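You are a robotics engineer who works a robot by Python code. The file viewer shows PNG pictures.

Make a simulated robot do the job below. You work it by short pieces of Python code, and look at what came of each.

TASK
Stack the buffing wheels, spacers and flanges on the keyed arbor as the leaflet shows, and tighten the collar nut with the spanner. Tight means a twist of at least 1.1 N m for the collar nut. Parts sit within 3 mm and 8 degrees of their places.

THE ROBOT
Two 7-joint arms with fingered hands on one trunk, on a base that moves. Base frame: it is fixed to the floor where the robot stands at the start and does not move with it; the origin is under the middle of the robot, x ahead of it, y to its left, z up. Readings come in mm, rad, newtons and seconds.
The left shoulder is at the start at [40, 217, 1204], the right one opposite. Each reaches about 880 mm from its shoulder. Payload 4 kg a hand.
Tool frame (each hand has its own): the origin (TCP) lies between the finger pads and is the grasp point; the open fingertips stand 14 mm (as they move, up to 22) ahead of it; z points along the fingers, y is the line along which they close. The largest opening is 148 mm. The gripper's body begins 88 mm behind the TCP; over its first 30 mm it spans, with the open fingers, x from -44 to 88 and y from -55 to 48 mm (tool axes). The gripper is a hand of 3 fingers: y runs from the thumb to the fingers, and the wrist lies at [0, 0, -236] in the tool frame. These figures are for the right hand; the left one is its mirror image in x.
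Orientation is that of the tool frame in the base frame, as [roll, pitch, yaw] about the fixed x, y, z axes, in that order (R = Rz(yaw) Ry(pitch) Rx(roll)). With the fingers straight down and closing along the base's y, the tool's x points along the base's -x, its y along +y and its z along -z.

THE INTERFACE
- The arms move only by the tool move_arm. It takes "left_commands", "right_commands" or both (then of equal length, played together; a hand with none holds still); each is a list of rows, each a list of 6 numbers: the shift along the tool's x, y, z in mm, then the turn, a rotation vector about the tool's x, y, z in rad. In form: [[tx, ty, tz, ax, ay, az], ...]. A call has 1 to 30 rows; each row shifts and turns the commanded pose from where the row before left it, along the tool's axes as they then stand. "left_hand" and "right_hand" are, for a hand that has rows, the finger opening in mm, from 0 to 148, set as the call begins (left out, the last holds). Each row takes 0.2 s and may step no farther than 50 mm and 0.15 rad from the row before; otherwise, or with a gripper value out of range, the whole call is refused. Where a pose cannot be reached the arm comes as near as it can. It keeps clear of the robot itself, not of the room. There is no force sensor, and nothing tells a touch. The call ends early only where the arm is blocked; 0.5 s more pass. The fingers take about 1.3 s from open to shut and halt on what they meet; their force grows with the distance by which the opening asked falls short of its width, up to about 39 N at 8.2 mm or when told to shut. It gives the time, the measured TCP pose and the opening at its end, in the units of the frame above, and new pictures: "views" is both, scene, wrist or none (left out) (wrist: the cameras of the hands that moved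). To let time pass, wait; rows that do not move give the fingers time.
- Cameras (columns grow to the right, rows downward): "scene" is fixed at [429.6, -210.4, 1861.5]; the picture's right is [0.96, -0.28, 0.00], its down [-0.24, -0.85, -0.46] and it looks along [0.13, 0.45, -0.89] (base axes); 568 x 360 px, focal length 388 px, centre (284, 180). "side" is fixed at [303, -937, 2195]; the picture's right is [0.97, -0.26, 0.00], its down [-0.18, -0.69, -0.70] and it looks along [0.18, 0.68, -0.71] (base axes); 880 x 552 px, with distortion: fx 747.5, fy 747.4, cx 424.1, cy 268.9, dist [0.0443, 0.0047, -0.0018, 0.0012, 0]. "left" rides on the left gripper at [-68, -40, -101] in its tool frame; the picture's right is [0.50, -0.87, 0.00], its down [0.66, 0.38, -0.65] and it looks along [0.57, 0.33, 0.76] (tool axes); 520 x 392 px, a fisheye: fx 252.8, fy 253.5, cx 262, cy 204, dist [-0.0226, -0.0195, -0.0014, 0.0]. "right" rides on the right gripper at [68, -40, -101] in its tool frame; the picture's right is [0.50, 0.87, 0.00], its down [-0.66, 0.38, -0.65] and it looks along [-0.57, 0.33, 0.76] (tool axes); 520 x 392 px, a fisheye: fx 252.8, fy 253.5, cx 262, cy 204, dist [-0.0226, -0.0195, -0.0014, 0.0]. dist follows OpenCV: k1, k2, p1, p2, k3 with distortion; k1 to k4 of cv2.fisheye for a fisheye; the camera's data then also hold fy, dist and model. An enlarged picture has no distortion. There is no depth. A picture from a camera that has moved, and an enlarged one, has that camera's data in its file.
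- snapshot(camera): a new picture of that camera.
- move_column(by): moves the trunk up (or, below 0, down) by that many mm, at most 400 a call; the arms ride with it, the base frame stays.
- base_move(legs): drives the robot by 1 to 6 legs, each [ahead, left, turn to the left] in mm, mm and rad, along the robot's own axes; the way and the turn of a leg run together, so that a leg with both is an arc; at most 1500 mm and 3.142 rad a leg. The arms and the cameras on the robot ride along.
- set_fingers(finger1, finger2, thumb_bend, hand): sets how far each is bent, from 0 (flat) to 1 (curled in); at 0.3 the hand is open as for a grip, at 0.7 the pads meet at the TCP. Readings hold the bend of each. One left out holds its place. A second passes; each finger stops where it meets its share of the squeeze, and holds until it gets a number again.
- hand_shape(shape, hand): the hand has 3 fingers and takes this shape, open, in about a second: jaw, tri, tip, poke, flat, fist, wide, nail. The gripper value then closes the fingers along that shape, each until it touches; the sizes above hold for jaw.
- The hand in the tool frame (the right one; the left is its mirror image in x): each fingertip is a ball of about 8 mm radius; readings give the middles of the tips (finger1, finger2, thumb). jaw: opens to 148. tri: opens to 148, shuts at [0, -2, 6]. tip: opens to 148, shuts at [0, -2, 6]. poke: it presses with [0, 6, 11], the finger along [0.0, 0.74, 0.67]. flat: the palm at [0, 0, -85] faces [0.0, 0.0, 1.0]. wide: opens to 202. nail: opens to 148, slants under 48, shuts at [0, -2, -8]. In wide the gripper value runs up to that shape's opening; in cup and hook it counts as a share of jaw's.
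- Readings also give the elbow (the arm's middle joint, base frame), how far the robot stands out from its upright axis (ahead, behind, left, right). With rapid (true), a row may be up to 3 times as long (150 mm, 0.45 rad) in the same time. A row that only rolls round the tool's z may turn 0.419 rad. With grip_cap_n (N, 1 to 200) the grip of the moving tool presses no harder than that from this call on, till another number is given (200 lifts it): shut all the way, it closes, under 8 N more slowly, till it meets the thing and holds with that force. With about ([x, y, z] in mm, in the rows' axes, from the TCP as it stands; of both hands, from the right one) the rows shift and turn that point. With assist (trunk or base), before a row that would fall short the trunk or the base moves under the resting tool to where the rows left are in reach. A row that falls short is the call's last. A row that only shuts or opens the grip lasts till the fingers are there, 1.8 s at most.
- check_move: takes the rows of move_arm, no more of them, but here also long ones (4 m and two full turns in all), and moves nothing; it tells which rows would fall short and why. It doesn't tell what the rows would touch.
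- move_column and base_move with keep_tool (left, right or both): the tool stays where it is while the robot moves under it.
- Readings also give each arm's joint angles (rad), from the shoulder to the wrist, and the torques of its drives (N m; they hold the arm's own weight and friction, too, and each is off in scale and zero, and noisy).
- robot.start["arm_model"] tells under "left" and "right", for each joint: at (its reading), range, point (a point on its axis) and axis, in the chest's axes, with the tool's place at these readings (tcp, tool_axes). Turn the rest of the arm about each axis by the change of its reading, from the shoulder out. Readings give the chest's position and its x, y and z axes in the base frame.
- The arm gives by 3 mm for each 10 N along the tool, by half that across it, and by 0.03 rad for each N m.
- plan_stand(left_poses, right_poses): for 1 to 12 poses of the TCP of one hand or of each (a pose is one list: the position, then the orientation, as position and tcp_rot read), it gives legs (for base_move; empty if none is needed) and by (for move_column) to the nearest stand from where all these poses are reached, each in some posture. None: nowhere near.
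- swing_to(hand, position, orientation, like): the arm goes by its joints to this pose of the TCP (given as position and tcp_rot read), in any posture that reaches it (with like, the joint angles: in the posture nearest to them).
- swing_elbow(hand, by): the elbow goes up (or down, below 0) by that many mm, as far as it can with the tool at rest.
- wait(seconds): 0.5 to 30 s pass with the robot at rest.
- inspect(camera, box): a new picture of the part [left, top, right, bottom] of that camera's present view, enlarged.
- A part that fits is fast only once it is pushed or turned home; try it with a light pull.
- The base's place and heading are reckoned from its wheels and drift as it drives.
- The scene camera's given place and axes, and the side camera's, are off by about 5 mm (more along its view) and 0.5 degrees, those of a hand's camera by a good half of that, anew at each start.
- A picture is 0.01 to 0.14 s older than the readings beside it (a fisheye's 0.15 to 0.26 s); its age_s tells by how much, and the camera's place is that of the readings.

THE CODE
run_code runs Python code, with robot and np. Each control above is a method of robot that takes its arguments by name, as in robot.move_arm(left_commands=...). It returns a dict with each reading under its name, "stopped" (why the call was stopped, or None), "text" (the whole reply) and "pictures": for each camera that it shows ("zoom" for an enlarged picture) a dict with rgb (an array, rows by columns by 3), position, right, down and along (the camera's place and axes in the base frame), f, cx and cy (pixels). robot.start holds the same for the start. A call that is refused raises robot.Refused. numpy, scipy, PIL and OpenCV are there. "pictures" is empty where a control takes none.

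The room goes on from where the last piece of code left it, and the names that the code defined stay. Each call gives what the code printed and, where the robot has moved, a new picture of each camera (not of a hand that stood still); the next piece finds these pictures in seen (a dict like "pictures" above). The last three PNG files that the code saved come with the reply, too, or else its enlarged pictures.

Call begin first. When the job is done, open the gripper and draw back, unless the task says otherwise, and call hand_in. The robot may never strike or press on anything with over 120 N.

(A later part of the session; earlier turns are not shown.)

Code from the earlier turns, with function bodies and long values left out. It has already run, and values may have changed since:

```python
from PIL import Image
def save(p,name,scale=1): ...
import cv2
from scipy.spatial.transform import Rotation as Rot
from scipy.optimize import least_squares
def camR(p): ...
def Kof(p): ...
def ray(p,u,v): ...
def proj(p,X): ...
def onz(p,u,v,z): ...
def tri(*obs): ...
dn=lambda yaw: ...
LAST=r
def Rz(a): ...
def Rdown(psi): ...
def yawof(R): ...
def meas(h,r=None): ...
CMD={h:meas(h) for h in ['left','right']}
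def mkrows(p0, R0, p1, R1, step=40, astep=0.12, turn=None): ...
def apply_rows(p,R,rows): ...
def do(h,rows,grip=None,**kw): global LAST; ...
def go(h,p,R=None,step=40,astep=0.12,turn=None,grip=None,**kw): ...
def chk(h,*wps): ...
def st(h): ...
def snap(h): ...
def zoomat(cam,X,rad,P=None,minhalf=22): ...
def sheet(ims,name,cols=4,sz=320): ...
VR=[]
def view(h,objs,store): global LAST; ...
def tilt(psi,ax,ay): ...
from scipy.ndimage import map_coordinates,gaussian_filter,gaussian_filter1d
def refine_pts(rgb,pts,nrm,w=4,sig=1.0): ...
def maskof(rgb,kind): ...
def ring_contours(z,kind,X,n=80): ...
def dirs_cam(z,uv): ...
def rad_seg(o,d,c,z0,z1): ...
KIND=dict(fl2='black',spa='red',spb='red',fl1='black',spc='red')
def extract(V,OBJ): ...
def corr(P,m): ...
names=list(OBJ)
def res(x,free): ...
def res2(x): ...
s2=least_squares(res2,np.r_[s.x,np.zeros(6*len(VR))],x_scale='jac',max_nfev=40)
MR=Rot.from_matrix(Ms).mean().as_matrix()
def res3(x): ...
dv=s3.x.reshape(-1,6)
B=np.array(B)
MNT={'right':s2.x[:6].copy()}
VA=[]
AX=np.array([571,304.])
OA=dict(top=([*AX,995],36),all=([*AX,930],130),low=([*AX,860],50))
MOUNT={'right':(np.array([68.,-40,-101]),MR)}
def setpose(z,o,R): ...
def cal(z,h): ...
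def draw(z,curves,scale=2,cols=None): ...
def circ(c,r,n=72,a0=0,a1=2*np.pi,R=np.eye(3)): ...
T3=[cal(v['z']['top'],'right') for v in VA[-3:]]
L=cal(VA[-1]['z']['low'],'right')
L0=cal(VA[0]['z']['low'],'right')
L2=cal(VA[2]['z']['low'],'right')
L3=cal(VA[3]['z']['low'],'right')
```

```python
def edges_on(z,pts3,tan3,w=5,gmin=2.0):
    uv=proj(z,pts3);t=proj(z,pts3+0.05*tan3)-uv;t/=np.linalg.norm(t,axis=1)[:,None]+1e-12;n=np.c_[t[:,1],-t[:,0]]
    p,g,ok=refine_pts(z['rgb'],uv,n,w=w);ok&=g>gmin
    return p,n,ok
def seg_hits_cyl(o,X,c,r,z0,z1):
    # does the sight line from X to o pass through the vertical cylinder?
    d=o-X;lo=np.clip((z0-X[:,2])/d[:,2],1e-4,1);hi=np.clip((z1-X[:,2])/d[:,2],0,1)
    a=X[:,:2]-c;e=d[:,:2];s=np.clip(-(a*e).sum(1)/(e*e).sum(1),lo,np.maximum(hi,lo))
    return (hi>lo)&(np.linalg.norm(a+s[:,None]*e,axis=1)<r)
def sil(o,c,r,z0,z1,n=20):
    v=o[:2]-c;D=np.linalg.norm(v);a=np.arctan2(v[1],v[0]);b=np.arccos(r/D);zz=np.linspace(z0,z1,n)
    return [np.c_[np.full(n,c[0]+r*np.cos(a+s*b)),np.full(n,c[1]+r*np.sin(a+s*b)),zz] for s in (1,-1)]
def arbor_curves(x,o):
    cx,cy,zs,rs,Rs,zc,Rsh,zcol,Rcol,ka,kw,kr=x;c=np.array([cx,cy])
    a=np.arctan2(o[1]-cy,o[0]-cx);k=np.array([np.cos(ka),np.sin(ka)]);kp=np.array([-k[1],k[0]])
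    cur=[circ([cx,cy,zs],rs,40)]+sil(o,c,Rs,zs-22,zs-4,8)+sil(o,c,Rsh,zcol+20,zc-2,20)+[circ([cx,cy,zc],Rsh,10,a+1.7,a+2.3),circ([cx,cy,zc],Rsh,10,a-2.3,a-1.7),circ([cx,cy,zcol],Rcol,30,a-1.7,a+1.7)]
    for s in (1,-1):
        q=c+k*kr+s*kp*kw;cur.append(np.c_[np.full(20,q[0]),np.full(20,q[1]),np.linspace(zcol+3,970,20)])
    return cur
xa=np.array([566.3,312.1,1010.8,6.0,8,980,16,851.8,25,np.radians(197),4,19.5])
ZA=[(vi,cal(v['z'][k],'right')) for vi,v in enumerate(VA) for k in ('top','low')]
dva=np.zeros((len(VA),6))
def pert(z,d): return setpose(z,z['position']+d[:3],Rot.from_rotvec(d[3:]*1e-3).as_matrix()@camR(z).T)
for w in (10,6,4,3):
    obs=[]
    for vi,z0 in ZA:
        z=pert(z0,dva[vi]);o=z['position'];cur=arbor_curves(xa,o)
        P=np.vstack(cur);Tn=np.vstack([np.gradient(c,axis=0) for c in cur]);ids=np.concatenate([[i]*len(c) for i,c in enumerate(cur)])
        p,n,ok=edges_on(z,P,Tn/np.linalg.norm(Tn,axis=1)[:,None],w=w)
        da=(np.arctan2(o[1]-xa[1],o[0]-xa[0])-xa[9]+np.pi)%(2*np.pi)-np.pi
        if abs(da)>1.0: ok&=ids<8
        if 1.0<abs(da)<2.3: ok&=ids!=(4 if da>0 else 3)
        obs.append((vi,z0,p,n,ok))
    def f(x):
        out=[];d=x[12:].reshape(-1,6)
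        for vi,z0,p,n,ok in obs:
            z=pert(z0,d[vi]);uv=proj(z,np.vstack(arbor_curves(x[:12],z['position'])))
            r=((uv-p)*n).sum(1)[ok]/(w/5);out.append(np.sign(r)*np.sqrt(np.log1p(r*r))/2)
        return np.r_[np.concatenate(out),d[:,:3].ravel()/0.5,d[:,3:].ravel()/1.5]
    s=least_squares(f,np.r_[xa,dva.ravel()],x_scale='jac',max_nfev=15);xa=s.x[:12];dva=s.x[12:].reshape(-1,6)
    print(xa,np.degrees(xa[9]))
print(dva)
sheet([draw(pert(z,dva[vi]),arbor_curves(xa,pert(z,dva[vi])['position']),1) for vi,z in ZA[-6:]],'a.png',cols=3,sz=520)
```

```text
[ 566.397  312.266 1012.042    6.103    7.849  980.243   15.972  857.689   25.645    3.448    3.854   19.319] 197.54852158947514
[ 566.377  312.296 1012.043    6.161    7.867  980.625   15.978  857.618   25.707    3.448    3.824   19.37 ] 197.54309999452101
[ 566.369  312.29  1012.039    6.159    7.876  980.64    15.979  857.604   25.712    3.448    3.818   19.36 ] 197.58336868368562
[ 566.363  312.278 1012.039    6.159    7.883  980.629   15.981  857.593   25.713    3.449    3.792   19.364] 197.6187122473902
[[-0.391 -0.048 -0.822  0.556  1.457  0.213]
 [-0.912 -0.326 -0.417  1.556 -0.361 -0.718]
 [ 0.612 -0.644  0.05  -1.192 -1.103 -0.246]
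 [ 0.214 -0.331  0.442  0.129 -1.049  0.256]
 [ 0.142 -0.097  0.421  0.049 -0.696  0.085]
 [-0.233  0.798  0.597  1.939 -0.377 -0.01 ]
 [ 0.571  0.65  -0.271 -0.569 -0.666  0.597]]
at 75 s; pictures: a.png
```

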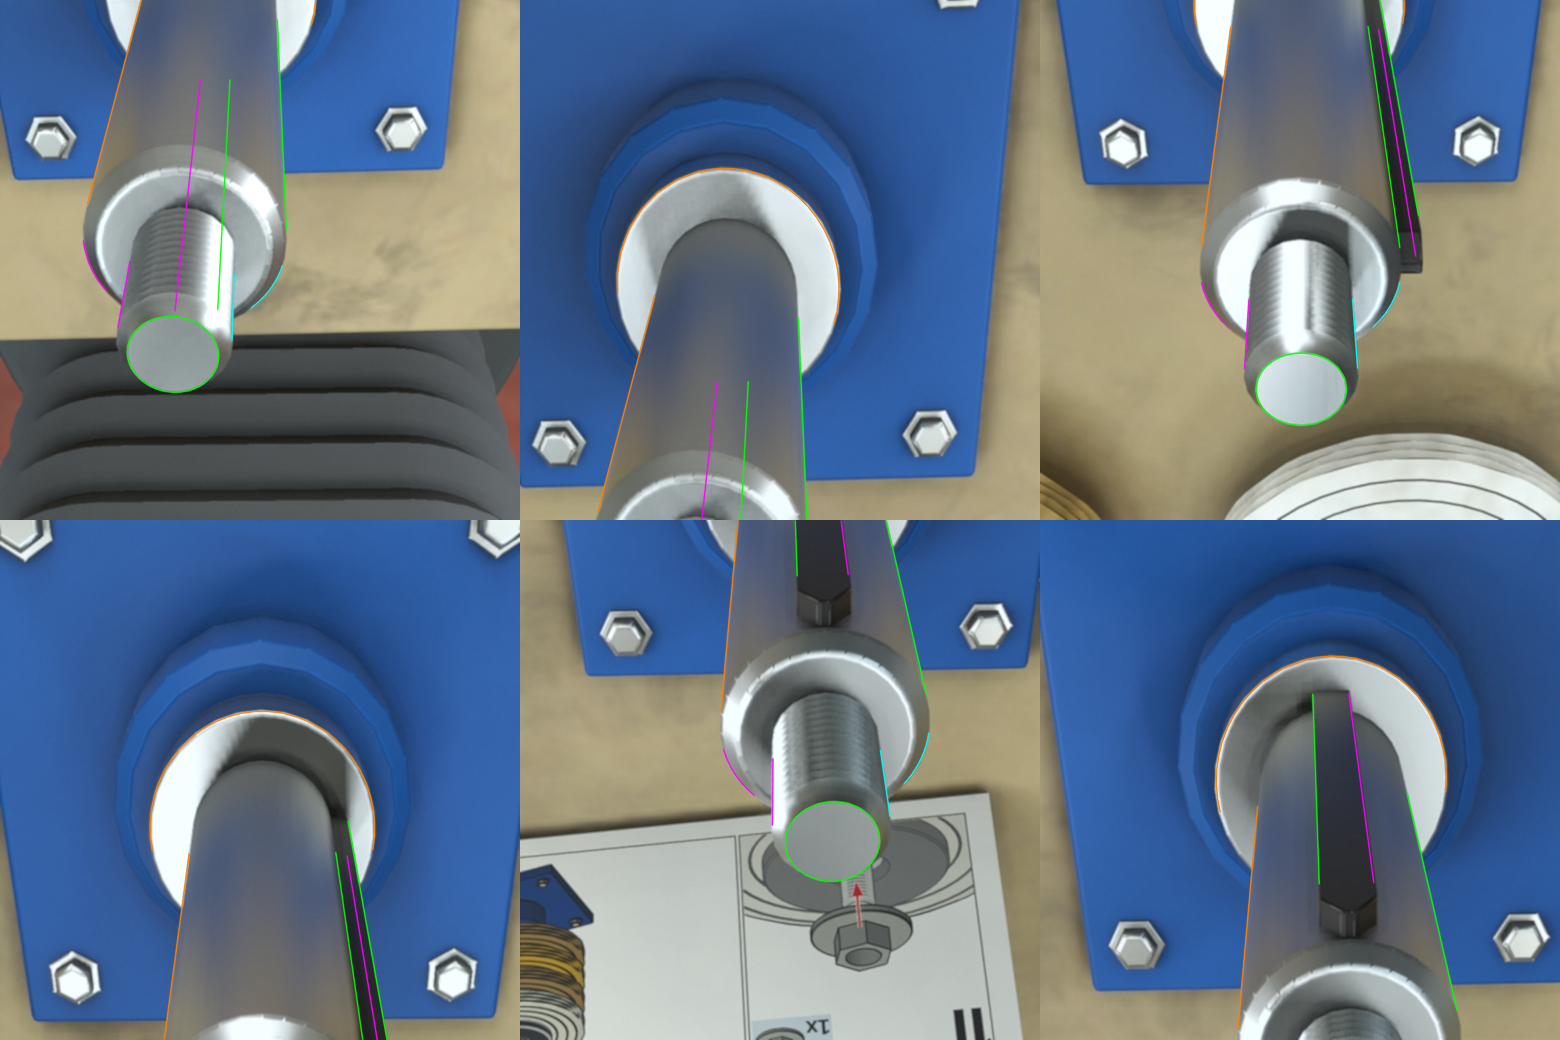

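```python
AX=xa[:2].copy();KA=np.radians(197.5);ZT=798.4
def ortho(z,c,R=np.eye(3),half=25,ppm=8):
    g=np.arange(-half,half,1/ppm)+0.5/ppm;X,Y=np.meshgrid(g,-g)
    uv=proj(z,np.array(c)+np.c_[X.ravel(),Y.ravel(),0*X.ravel()]@R.T).astype(np.float32)
    return cv2.remap(z['rgb'],uv[:,0].reshape(X.shape),uv[:,1].reshape(X.shape),cv2.INTER_LINEAR)
def samp(z,X):
    uv=proj(z,X);return np.stack([map_coordinates(z['rgb'][...,c].astype(float),[uv[:,1],uv[:,0]],order=1,mode='nearest') for c in range(3)],-1)
def key_outline(a,hw=4.8,ro=20.3,n=8):
    k=np.array([np.cos(a),np.sin(a),0]);kp=np.array([-k[1],k[0],0]);s=np.linspace(16.6,ro-0.6,n)[:,None];t=np.linspace(-hw+.7,hw-.7,n)[:,None]
    return [k*s+kp*hw,k*s-kp*hw,k*ro+kp*t]
def keyang(z,c,R=np.eye(3)):
    th=np.radians(np.arange(0,360,0.5));u=np.c_[np.cos(th),np.sin(th),0*th]
    a=np.mean([samp(z,np.array(c)+r*u@R.T) for r in (17.6,18.3,19.0)],0);b=np.mean([samp(z,np.array(c)+r*u@R.T) for r in (22.5,23.2)],0)
    d=np.linalg.norm(a-b,axis=1);d=np.minimum(d,25)
    w=np.radians(15);ker=((np.abs((th+np.pi)%(2*np.pi)-np.pi))<w)*1.;ker-=0.7*((np.abs((th+np.pi)%(2*np.pi)-np.pi))<w*1.6)*(ker==0)
    sc=np.real(np.fft.ifft(np.fft.fft(d)*np.fft.fft(ker)));return th[sc.argmax()],sc.max()/(25*60)
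PART={k:dict(c=np.r_[s2.x[15+2*i:17+2*i],ZT+10]) for i,k in enumerate(names)}
ims=[]
for k in names:
    A=[]
    for vi,v in enumerate(VR):
        z=pert(cal(v['z'][k],'right'),dv[vi]);A.append(keyang(z,PART[k]['c']))
        if vi in (0,2,4,8): ims.append(ortho(z,PART[k]['c']))
    A=np.array(A);print(k,np.degrees(A[:,0]),A[:,1]);PART[k]['ka']=np.median(A[:,0])
sheet(ims,'a.png',4,400);print(PART)
```

```text
fl2 [21.5 21.5 21.5 20.5 21.5 21.5 21.  21.5 21.5 20.  21.5 20.5] [0.934 0.933 0.917 0.927 0.93  0.927 0.908 0.942 0.933 0.92  0.929 0.93 ]
spa [303.5 302.  303.5 303.5 302.5 301.5 303.5 303.5 303.  302.  303.5 303. ] [0.905 0.916 0.908 0.916 0.913 0.77  0.904 0.935 0.92  0.911 0.915 0.923]
spb [158.  156.5 157.5 156.5 156.5 156.5 158.  158.  158.  156.5 156.5 158. ] [0.919 0.784 0.92  0.907 0.924 0.913 0.903 0.915 0.888 0.927 0.878 0.923]
{'fl2': {'c': array([571.328, 129.857, 808.4  ]), 'ka': np.float64(0.3752457891787809)}, 'spa': {'c': array([689.812, 132.339, 808.4  ]), 'ka': np.float64(5.292710956672805)}, 'spb': {'c': array([573.641,  21.299, 808.4  ]), 'ka': np.float64(2.7401669256310974)}}
at 75 s; pictures: a.png
```

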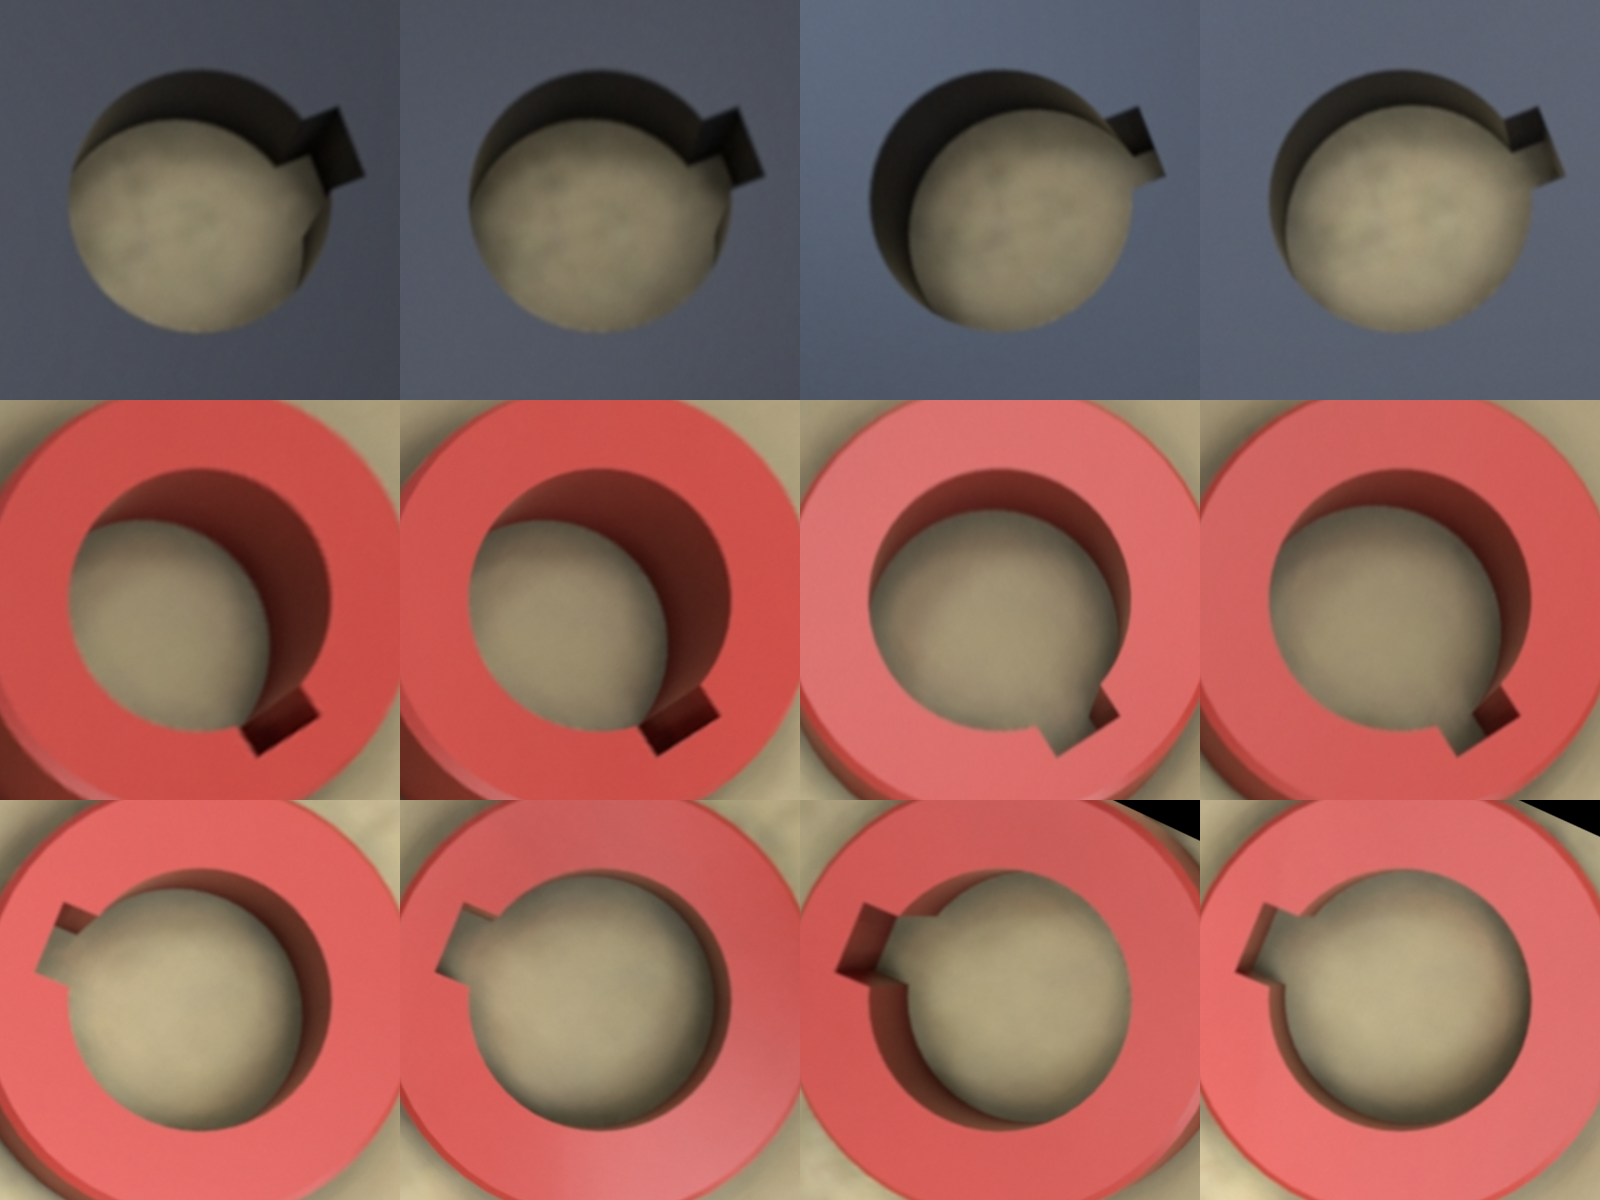

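```python
PART['fl2']['ka']=np.radians(21.1);PART['spa']['ka']=np.radians(302.8);PART['spb']['ka']=np.radians(157.3)
def grip(h,w,n=1,**kw): return do(h,[[0]*6]*n,grip=w,**kw)
def tips(h):
    p,R=meas(h);T=np.array(LAST[h+'_fingertips']);return T
go('right',[*AX,1080]);go('right',[571,130,1080]);
go('right',[571.3,129.9,900],np.radians(176),turn=np.radians(176)-yawof(CMD['right'][1]))
for w in (130,104,90,70,56,40,24,104):
    grip('right',w,2);print(w,LAST['right_grip_width'],LAST['right_bend'],LAST['right_fingertips'])
st('right')
```

```text
130 127.4 [0.35, 0.35, 0.36] [[62.7, 36.5, 6.5], [-62.6, 35.7, 6.0], [0.0, -73.3, 5.8]]
104 103.2 [0.42, 0.42, 0.43] [[51.3, 30.4, 5.7], [-50.7, 30.1, 5.3], [0.3, -58.9, 5.8]]
90 89.4 [0.46, 0.46, 0.46] [[46.2, 26.8, 5.3], [-46.6, 27.1, 6.3], [0.0, -52.2, 6.1]]
70 69.3 [0.51, 0.51, 0.51] [[37.0, 20.9, 6.1], [-37.0, 21.1, 5.8], [-0.2, -43.0, 5.7]]
56 55.1 [0.55, 0.55, 0.55] [[31.2, 17.4, 6.1], [-30.8, 18.4, 6.9], [0.3, -35.0, 6.0]]
40 39.7 [0.6, 0.6, 0.59] [[22.3, 13.9, 5.6], [-23.3, 14.3, 5.9], [-0.1, -28.0, 5.9]]
24 23.2 [0.65, 0.65, 0.64] [[15.1, 8.7, 4.7], [-14.5, 9.3, 4.8], [0.1, -19.0, 6.3]]
104 101.1 [0.42, 0.42, 0.43] [[51.8, 29.4, 6.5], [-51.5, 29.8, 5.4], [0.1, -59.6, 6.1]]
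right p [570.7 128.8 899.6] yaw 176.1 err [-0.6 -1.1 -0.4] rot err(deg) [-0.079  0.178  0.104] grip 101.1 q [1.573, 0.695, -1.812, 2.061, -2.169, 1.623, -0.319] chest z 1204.7
at 95 s; pictures: scene, right, side
```

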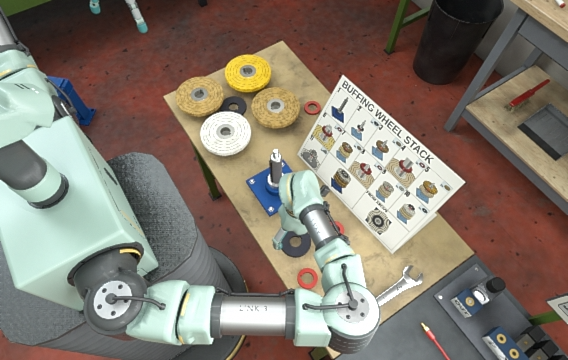

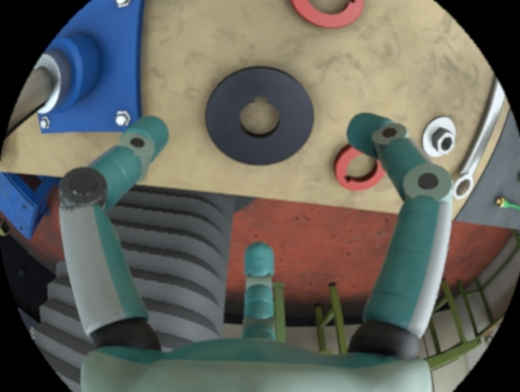

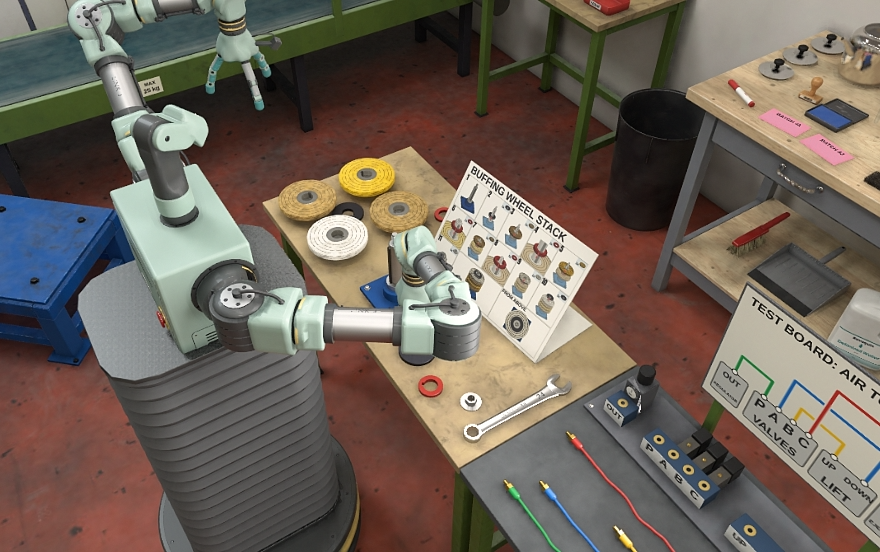

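```python
def campose(h,pose=None):
    p,R=pose or CMD[h];t,M=MOUNT[h];Rc=R@M;o=p+R@t;m=MNT[h]
    return o+Rc@m[:3],Rc@Rot.from_rotvec(m[3:]).as_matrix()
def intool(z,h): return setpose(z,*campose(h,(np.zeros(3),np.eye(3))))
def oncmd(z,h): return setpose(z,*campose(h))
def settle(t=0.5):
    global LAST
    LAST=robot.wait(seconds=t)
go('right',[571.3,129.9,830],step=20,grip=108);settle()
z=zoomat('right',PART['fl2']['c'],75);c=PART['fl2']['c']
save(draw(oncmd(z,'right'),[circ(c,44),circ(c,16.45)]),'a.png');st('right')
```

```text
right p [571.4 129.2 829.5] yaw 176.1 err [ 0.1 -0.7 -0.5] rot err(deg) [-0.079  0.178  0.104] grip 105.7 q [1.431, 0.67, -1.857, 1.986, -2.274, 1.52, -0.286] chest z 1204.7
at 96 s; pictures: scene, right, side, a.png
```

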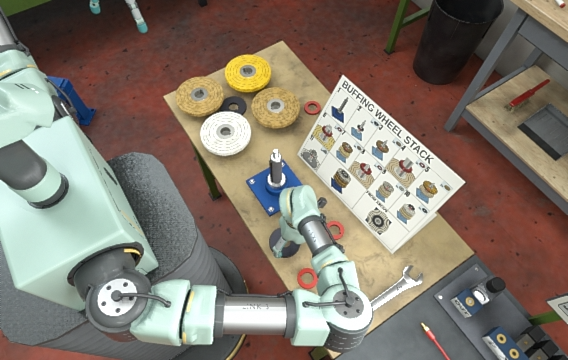

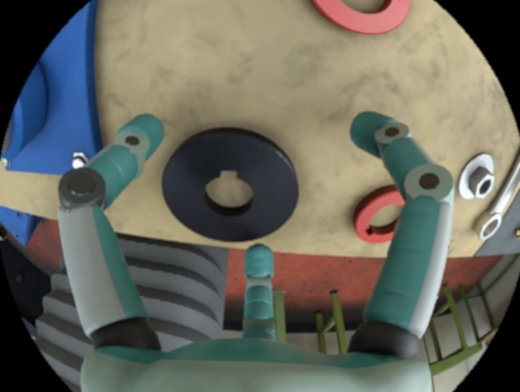

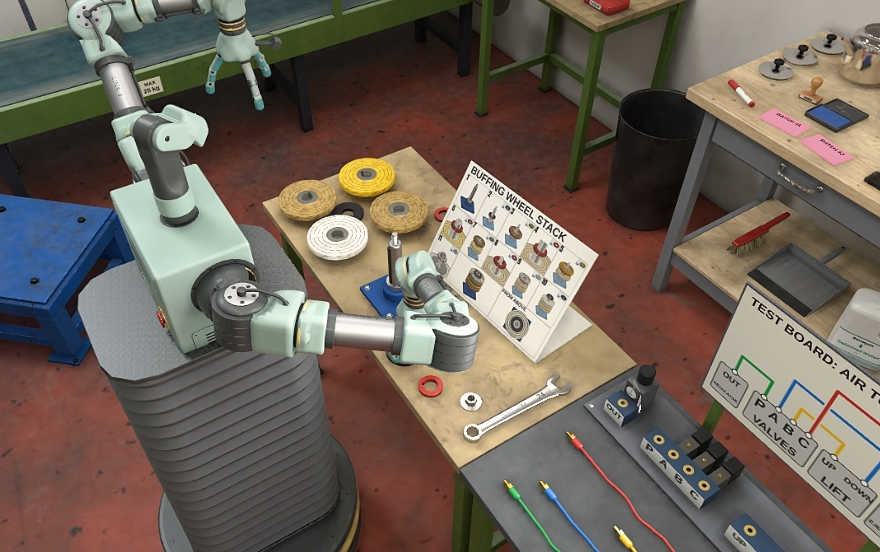

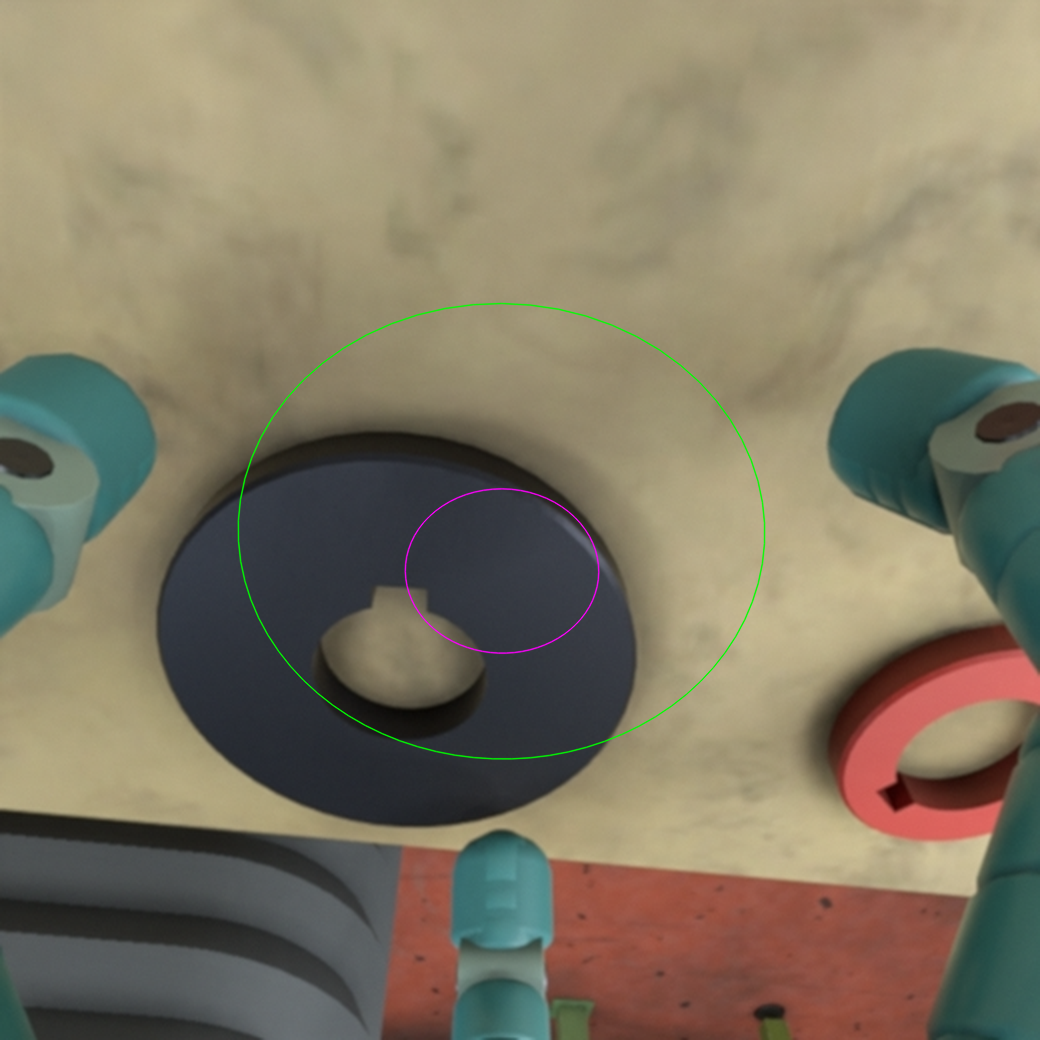

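```python
P=snap('right');Pc=oncmd(P,'right')
cur=[circ(PART[k]['c'],r) for k,r in [('fl2',44),('spa',27),('spb',27)]]
save(draw(Pc,cur),'a.png')
print(P['position'],Pc['position'],P['along'],Pc['along'])
print('flange now',onz(oncmd(z,'right'),401/2,672/2,808.4))
r=robot.inspect(camera='scene',box=[250,200,370,300]);save(r['pictures']['zoom'],'b.png',1.5)
r=robot.inspect(camera='side',box=[350,290,490,410]);save(r['pictures']['zoom'],'c.png')
print(LAST['text'])
```

```text
[641.9 165.9 930.9] [643.152 162.966 930.098] [-0.588 -0.289 -0.755] [-0.592 -0.288 -0.752]
flange now [544.095 137.706 808.4  ]
time: 96.3
left_position: [296.0, 696.2, 1212.5]
left_tcp_rot: [-3.14, -0.002, -2.851]
left_grip_width: 147.9
left_shape: jaw
left_bend: [0.3, 0.3, 0.3]
left_fingertips: [[-70.9, 41.2, 5.8], [70.7, 40.9, 5.6], [0.4, -81.9, 6.0]]
left_joint angles: [0.094, 2.147, 0.171, 1.855, -1.609, 2.012, -1.908]
left_joint torques: [4.16, 11.96, 5.3, -2.2, 0.08, -0.23, -0.29]
left_elbow: [16.8, 681.9, 1409.8]
right_position: [571.4, 129.2, 829.5]
right_tcp_rot: [3.14, 0.003, -0.068]
right_grip_width: 105.7
right_shape: jaw
right_bend: [0.41, 0.41, 0.42]
right_fingertips: [[53.3, 31.1, 6.2], [-53.0, 30.5, 5.3], [-0.4, -61.9, 5.9]]
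right_joint angles: [1.431, 0.67, -1.857, 1.986, -2.274, 1.52, -0.286]
right_joint torques: [14.94, 0.73, 5.28, 1.48, -0.01, -0.07, 0.07]
right_elbow: [562.4, -137.9, 1155.9]
trunk travel left (down, up): [-376.0, 130.0]
robot x, y, heading: [113.4, 162.9, 0.29]
stands out: [531.0, 276.0, 599.0, 491.0]
chest position: [120.3, 171.2, 1204.7]
chest axes: [[0.9581, 0.2863, -0.0034], [-0.2863, 0.9581, -0.001], [0.003, 0.0019, 1.0]]
at 96 s; pictures: a.png, b.png, c.png
```

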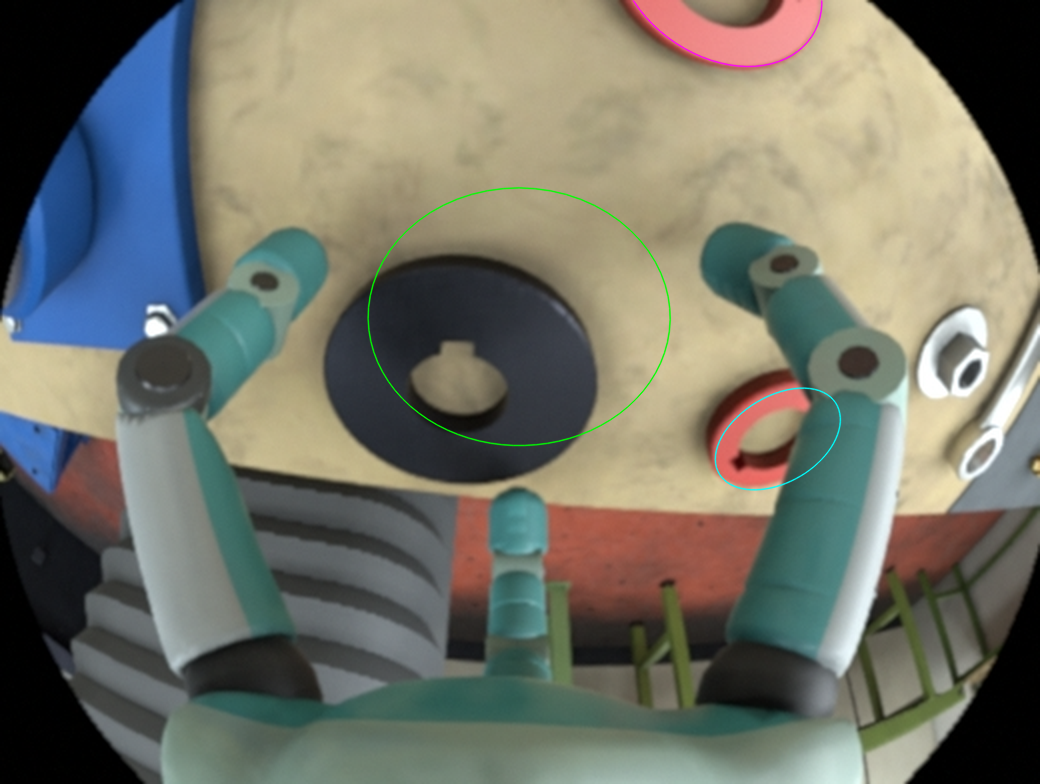

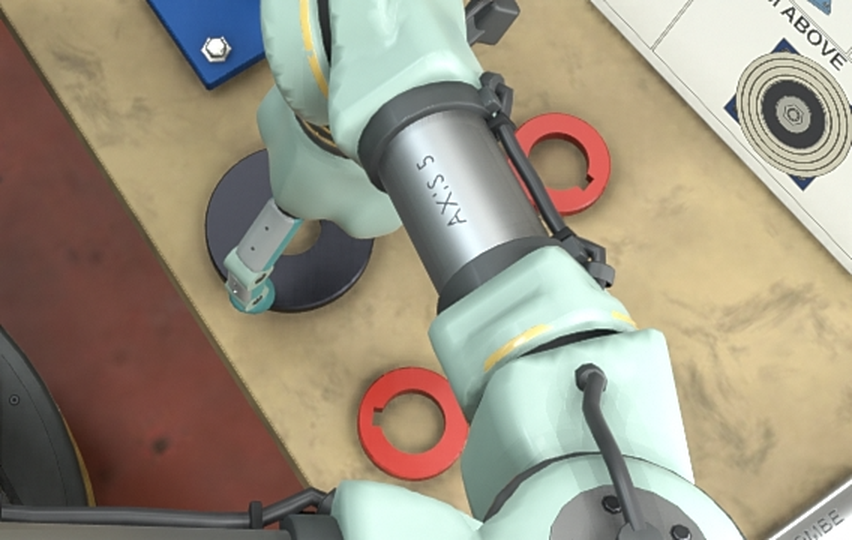

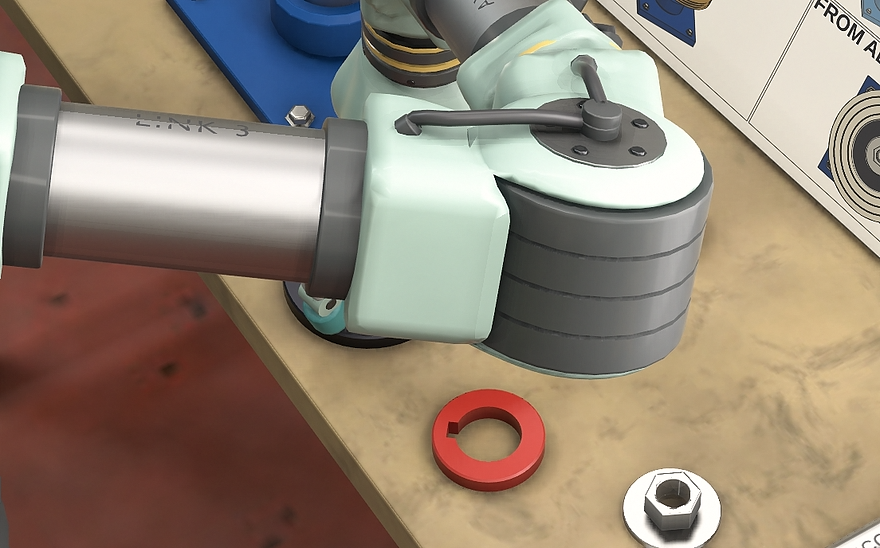

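```python
def disc_curves(kind,c,R,o):
    # c: centre of top face, R: frame with z = face normal (toward the camera side)
    v=R.T@(o-c);a=np.arctan2(v[1],v[0]);n=R[:,2]
    if kind in('black','red'):
        Ro=44.9 if kind=='black' else 27.9
        cur=[circ(c,16.43,60,R=R)]
        rho=np.hypot(v[0],v[1])
        cur.append(circ(c-0.9*n,Ro,40,a+1.75,a+2*np.pi-1.75,R))
        if rho>Ro*1.3:
            b=np.arccos(Ro/rho)-0.2;cur.append(circ(c-9.05*n,Ro,24,a-b,a+b,R))
        if rho>25: cur.append(circ(c-9.95*n,16.43,16,a+np.pi-0.9,a+np.pi+0.9,R))
        return cur
    return WHEELCURVES(c,R,o,a)
def fit_disc(z,kind,c0,R0=np.eye(3),prior=(30,30,30,0.2,0.2),ws=(14,8,5,3,3),verbose=True):
    x=np.zeros(5);o=z['position'];c0=np.array(c0,float)
    def pose(x): return c0+x[:3],R0@Rot.from_rotvec([x[3],x[4],0]).as_matrix()
    for w in ws:
        cur=disc_curves(kind,*pose(x),o);P=np.vstack(cur);Tn=np.vstack([np.gradient(c,axis=0) for c in cur])
        p,n,ok=edges_on(z,P,Tn/np.linalg.norm(Tn,axis=1)[:,None],w=w)
        c1,R1=pose(x);L=(P-c1)@R1
        def f(x):
            c,R=pose(x);r=((proj(z,L@R.T+c)-p)*n).sum(1)[ok]/(w/6)
            return np.r_[np.sign(r)*np.sqrt(np.log1p(r*r))/2,x/np.array(prior)]
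        s=least_squares(f,x,x_scale=[1,1,1,.02,.02]);x=s.x
    c,R=pose(x);r=((proj(z,L@R.T+c)-p)*n).sum(1)[ok]
    if verbose: print(' fit',c,'tilt',np.degrees(x[3:]),'inl %d/%d med %.2f'%((abs(r)<1).sum(),len(P),np.median(abs(r))))
    return c,R
def fit_key(z,c,R):
    a,sc=keyang(z,c,R)
    for w in (5,3):
        cur=[c+k@R.T for k in key_outline(a,4.65,20.3)];P=np.vstack(cur);Tn=np.vstack([np.gradient(k,axis=0) for k in cur])
        p,n,ok=edges_on(z,P,Tn/np.linalg.norm(Tn,axis=1)[:,None],w=w);ok[16:]=False
        if ok.sum()<5: break
        a=least_squares(lambda x:((proj(z,c+np.vstack(key_outline(x[0],4.65,20.3))@R.T)-p)*n).sum(1)[ok],[a],loss='soft_l1').x[0]
    return a,sc
def show_disc(z,kind,c,R,a,extra=[],scale=2):
    return draw(z,disc_curves(kind,c,R,z['position'])+[c+k@R.T for k in key_outline(a,4.65,20.3)]+extra,scale)
def seg_init(z,kind,c0):
    o,i=ring_contours(z,kind,c0)
    if o is None: return np.array(c0)
    Ro=44.9 if kind=='black' else 27.9;Rm=camR(z);do_=dirs_cam(z,o)@Rm;di=dirs_cam(z,i)@Rm
    def f(x): return np.r_[rad_seg(z['position'],do_,x,c0[2]-9,c0[2]-1)[0]-Ro,rad_seg(z['position'],di,x,c0[2]-10,c0[2])[1]-16.43]
    m=(i if len(i)>20 else o).mean(0);x0=onz(z,*m,c0[2]-5)[:2]
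    return np.r_[least_squares(f,x0,loss='cauchy',f_scale=1).x,c0[2]]
def on_table(h,k,save_as='a.png'):
    kind=KIND[k];c=PART[k]['c'];rad=70 if kind=='black' else 55
    z=oncmd(zoomat(h,c,rad),h);c=seg_init(z,kind,c)
    z=oncmd(zoomat(h,c,rad*0.78),h)
    c,R=fit_disc(z,kind,c,prior=(10,10,3,.01,.01),ws=(6,4,3));a,sc=fit_key(z,c,R)
    print(k,'moved',c-PART[k]['c'],'key %.1f (was %.1f) score %.2f'%(np.degrees(a),np.degrees(PART[k].get('ka',0)),sc))
    PART[k].update(c=c,ka=a);save(show_disc(z,kind,c,R,a),save_as,0.75);return c,a
PART['fl2']['c']=np.array([544,137.7,808.4])
c,a=on_table('right','fl2')
go('right',[c[0],c[1],828],step=15);settle()
c,a=on_table('right','fl2');st('right')
```

```text
fit [541.663 137.287 806.992] tilt [ 0.015 -0.005] inl 128/140 med 0.27
fl2 moved [-2.337 -0.413 -1.408] key 20.4 (was 21.1) score 0.92
 fit [541.796 137.613 807.153] tilt [ 0.111 -0.204] inl 128/140 med 0.18
fl2 moved [0.133 0.325 0.161] key 21.8 (was 20.4) score 0.92
right p [540.9 138.2 829.4] yaw 176.1 err [-0.763  0.913  1.4  ] rot err(deg) [-0.079  0.178  0.104] grip 105.7 q [1.414, 0.649, -1.862, 2.073, -2.332, 1.546, -0.183] chest z 1204.1
at 98 s; pictures: scene, right, side, a.png
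```

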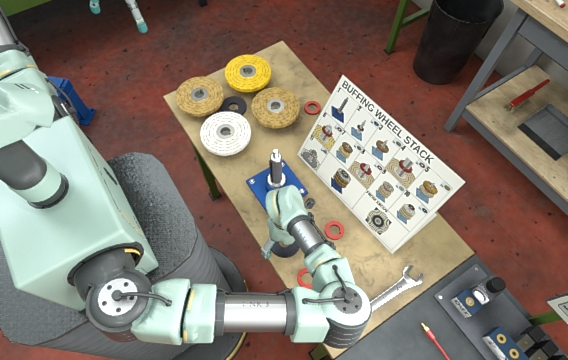

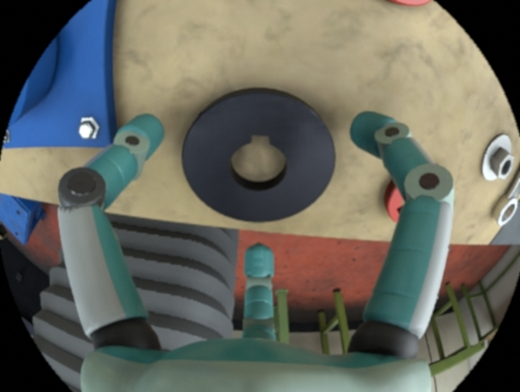

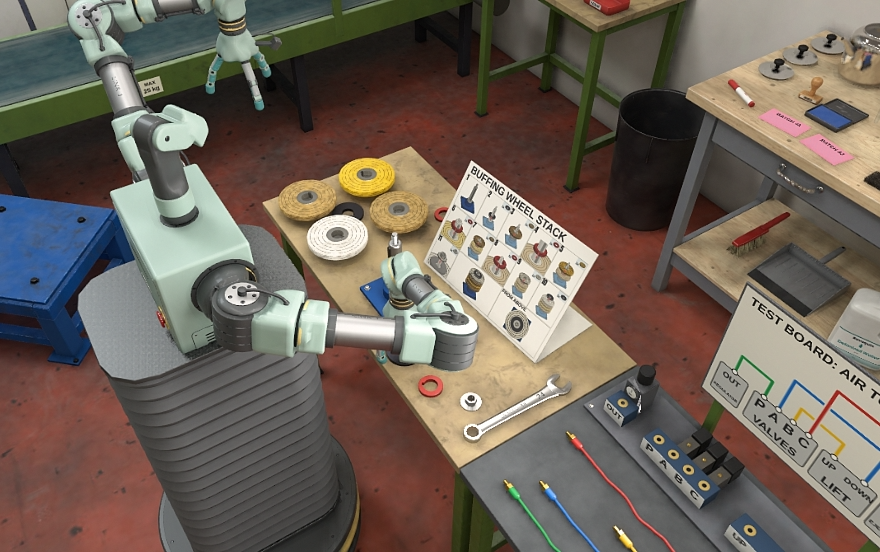

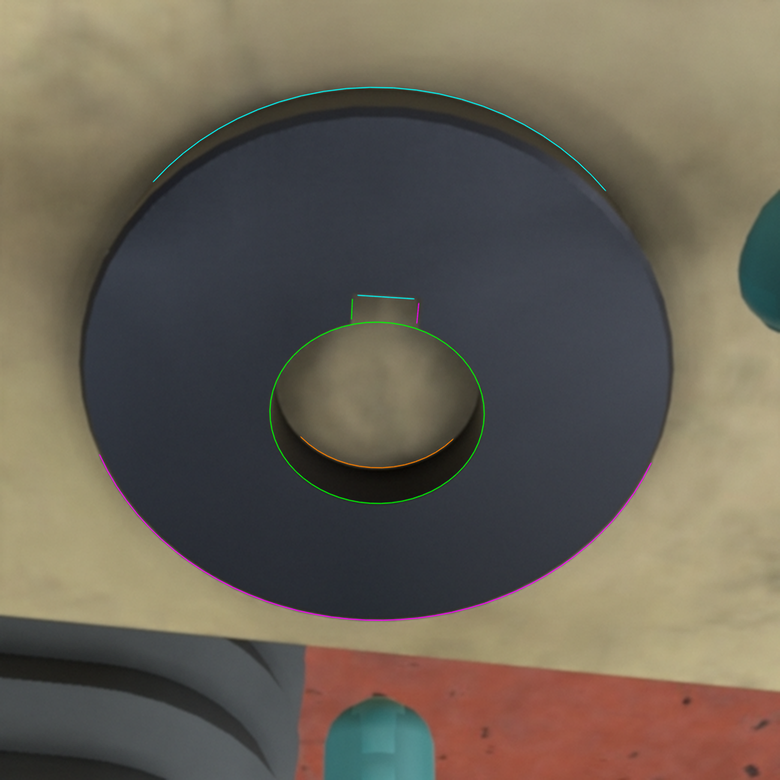

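```python
FLIP=np.diag([-1.,1,-1])  # disc frame in tool frame: z = toward the palm
HELD={}
def in_hand(h,kind,c0=None,save_as='a.png',ws=(14,8,5,3,3),rad=None):
    c0=np.array([0,0,4.]) if c0 is None else np.array(c0,float)
    P=intool(snap(h),h);rad=rad or dict(black=52,red=36).get(kind,60)
    z=intool(zoomat(h,c0,rad,P),h)
    c,R=fit_disc(z,kind,c0,FLIP,prior=(5,5,5,.1,.1),ws=ws);a,sc=fit_key(z,c,R)
    HELD[h]=dict(c=c,R=R@Rz(a),kind=kind);print(' key in hand %.1f score %.2f'%(np.degrees(a),sc))
    if save_as: save(show_disc(z,kind,c,R,a),save_as,0.75)
    return z
go('right',[c[0],c[1],811.6],step=6);st('right')
grip('right',0,1,grip_cap_n=25);settle();st('right');print(LAST['right_fingertips'],LAST['right_bend'])
in_hand('right','black',save_as='b.png')
go('right',CMD['right'][0]+[0,0,25],step=8);settle();st('right')
in_hand('right','black');
```

```text
right p [541.3 138.1 814.4] yaw 176.1 err [-0.496  0.487  2.8  ] rot err(deg) [-0.201  0.071  0.104] grip 105.8 q [1.384, 0.639, -1.873, 2.046, -2.354, 1.527, -0.178] chest z 1205.3
right p [541.7 138.3 814.5] yaw 176.1 err [-0.096  0.687  2.9  ] rot err(deg) [-0.27  -0.096  0.104] grip 90.4 q [1.386, 0.637, -1.873, 2.046, -2.354, 1.529, -0.178] chest z 1205.2
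[[47.5, 28.2, 5.8], [-45.9, 27.3, 5.8], [0.0, -52.2, 5.4]] [0.44, 0.46, 0.46]
 fit [-0.796  0.699  6.592] tilt [-0.329 -0.261] inl 127/140 med 0.21
 key in hand 205.9 score 0.94
right p [542.  138.7 836.5] yaw 176.0 err [ 0.204  1.087 -0.1  ] rot err(deg) [ 0.034 -0.002  0.047] grip 50.7 q [1.429, 0.649, -1.855, 2.082, -2.32, 1.56, -0.185] chest z 1205.2
 fit [3.395 1.867 4.341] tilt [-5.191 -6.515] inl 27/140 med 0.96
 key in hand 64.1 score 0.81
at 103 s; pictures: scene, right, side, b.png, a.png
```

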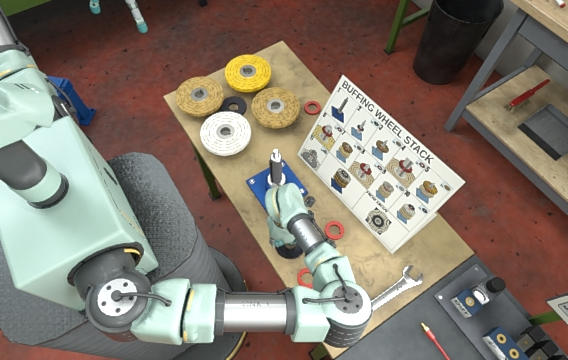

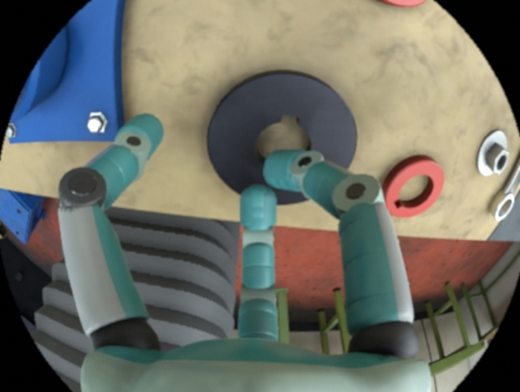

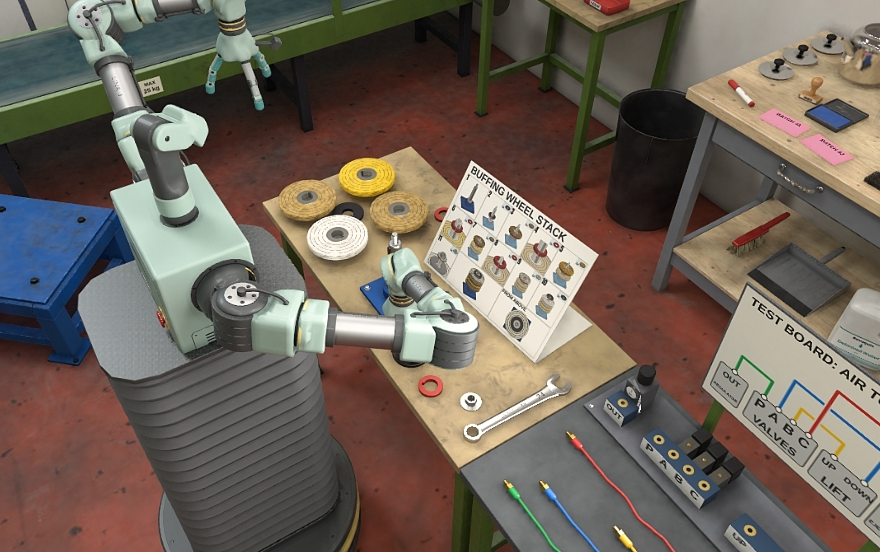

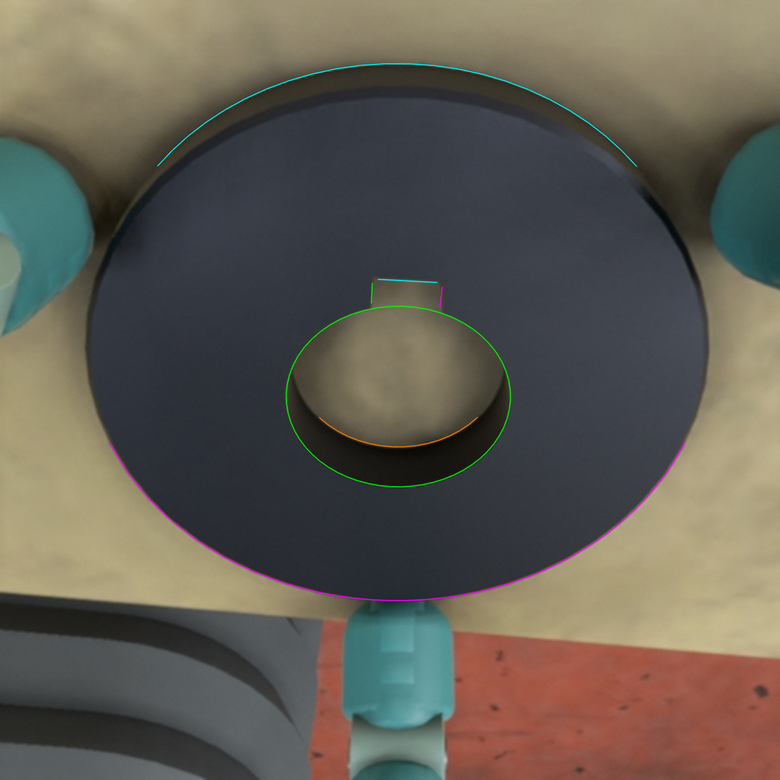

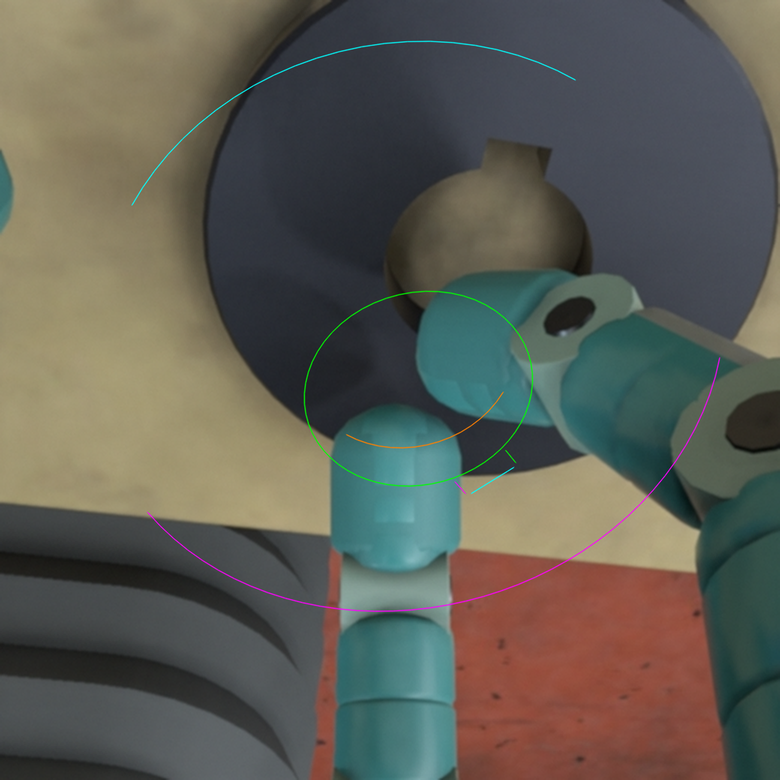

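```python
print(LAST['text'])
```

```text
time: 102.6
left_position: [296.4, 696.4, 1211.7]
left_tcp_rot: [-3.14, -0.002, -2.851]
left_grip_width: 147.9
left_shape: jaw
left_bend: [0.3, 0.3, 0.3]
left_fingertips: [[-70.9, 41.2, 5.8], [70.7, 40.9, 5.6], [0.4, -81.9, 6.0]]
left_joint angles: [0.093, 2.149, 0.171, 1.855, -1.609, 2.012, -1.908]
left_joint torques: [4.66, 12.07, 5.19, -2.38, 0.06, -0.2, -0.27]
left_elbow: [16.8, 681.9, 1409.8]
right_position: [542.0, 138.7, 836.5]
right_tcp_rot: [-3.141, 0.0, -0.069]
right_grip_width: 50.7
right_shape: jaw
right_bend: [0.68, 0.69, 0.43]
right_fingertips: [[10.5, 6.3, 5.9], [-8.9, 4.9, 6.1], [0.2, -58.5, 6.2]]
right_joint angles: [1.429, 0.649, -1.855, 2.082, -2.32, 1.56, -0.185]
right_joint torques: [13.99, -0.33, 5.05, 1.39, 0.03, -0.08, 0.06]
right_elbow: [563.2, -130.1, 1155.6]
trunk travel left (down, up): [-376.0, 130.0]
robot x, y, heading: [113.4, 162.9, 0.29]
stands out: [505.0, 276.0, 599.0, 484.0]
chest position: [120.3, 171.8, 1205.2]
chest axes: [[0.9581, 0.2863, -0.0034], [-0.2863, 0.9581, -0.001], [0.0029, 0.0019, 1.0]]
at 103 s; pictures: none, as the robot has not moved
```

```python
go('right',CMD['right'][0]+[0,0,90],grip=90,grip_cap_n=200);settle()
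def ball(o,c,r):
    d=c-o;d/=np.linalg.norm(d);a=np.cross(d,[0.3,0.5,0.8]);a/=np.linalg.norm(a);b=np.cross(d,a);return circ(c,r,40,R=np.c_[a,b,d])
ims=[]
for sh in ('jaw','tri','tip','nail'):
    LAST=robot.hand_shape(shape=sh,hand='right')
    for w in (90,56):
        grip('right',w,2);settle();T=np.array(LAST['right_fingertips']);print(sh,w,LAST['right_grip_width'],LAST['right_bend'],T.tolist())
        P=intool(snap('right'),'right');z=intool(zoomat('right',T[0]+[0,0,-15],38,P),'right')
        ims.append(draw(z,[ball(z['position'],T[0],8)],1))
sheet(ims,'a.png',4,400)
```

```text
jaw 90 89.5 [0.46, 0.46, 0.46] [[46.0, 26.2, 5.9], [-45.9, 27.3, 6.3], [-0.2, -52.6, 5.4]]
jaw 56 56.4 [0.55, 0.55, 0.55] [[31.0, 18.0, 4.0], [-31.3, 17.3, 5.8], [-0.5, -36.1, 6.3]]
tri 90 90.3 [0.46, 0.46, 0.45] [[46.3, 25.9, 6.4], [-46.3, 27.1, 6.2], [-0.4, -52.9, 6.4]]
tri 56 54.3 [0.55, 0.55, 0.55] [[30.8, 17.8, 5.8], [-30.8, 18.4, 5.0], [-0.6, -36.4, 6.0]]
tip 90 90.2 [0.46, 0.46, 0.45] [[46.1, 26.4, 5.8], [-44.6, 25.6, 6.0], [0.0, -52.2, 6.5]]
tip 56 55.3 [0.55, 0.55, 0.55] [[30.9, 17.5, 5.9], [-31.0, 17.4, 5.8], [0.2, -35.5, 5.6]]
nail 90 89.7 [0.46, 0.46, 0.46] [[45.9, 26.7, 6.5], [-46.1, 26.8, 6.0], [0.3, -53.0, 6.2]]
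nail 56 55.1 [0.57, 0.57, 0.46] [[30.3, 17.7, -3.9], [-30.4, 17.9, -4.3], [0.0, -35.2, -4.0]]
at 128 s; pictures: scene, right, side, a.png
```

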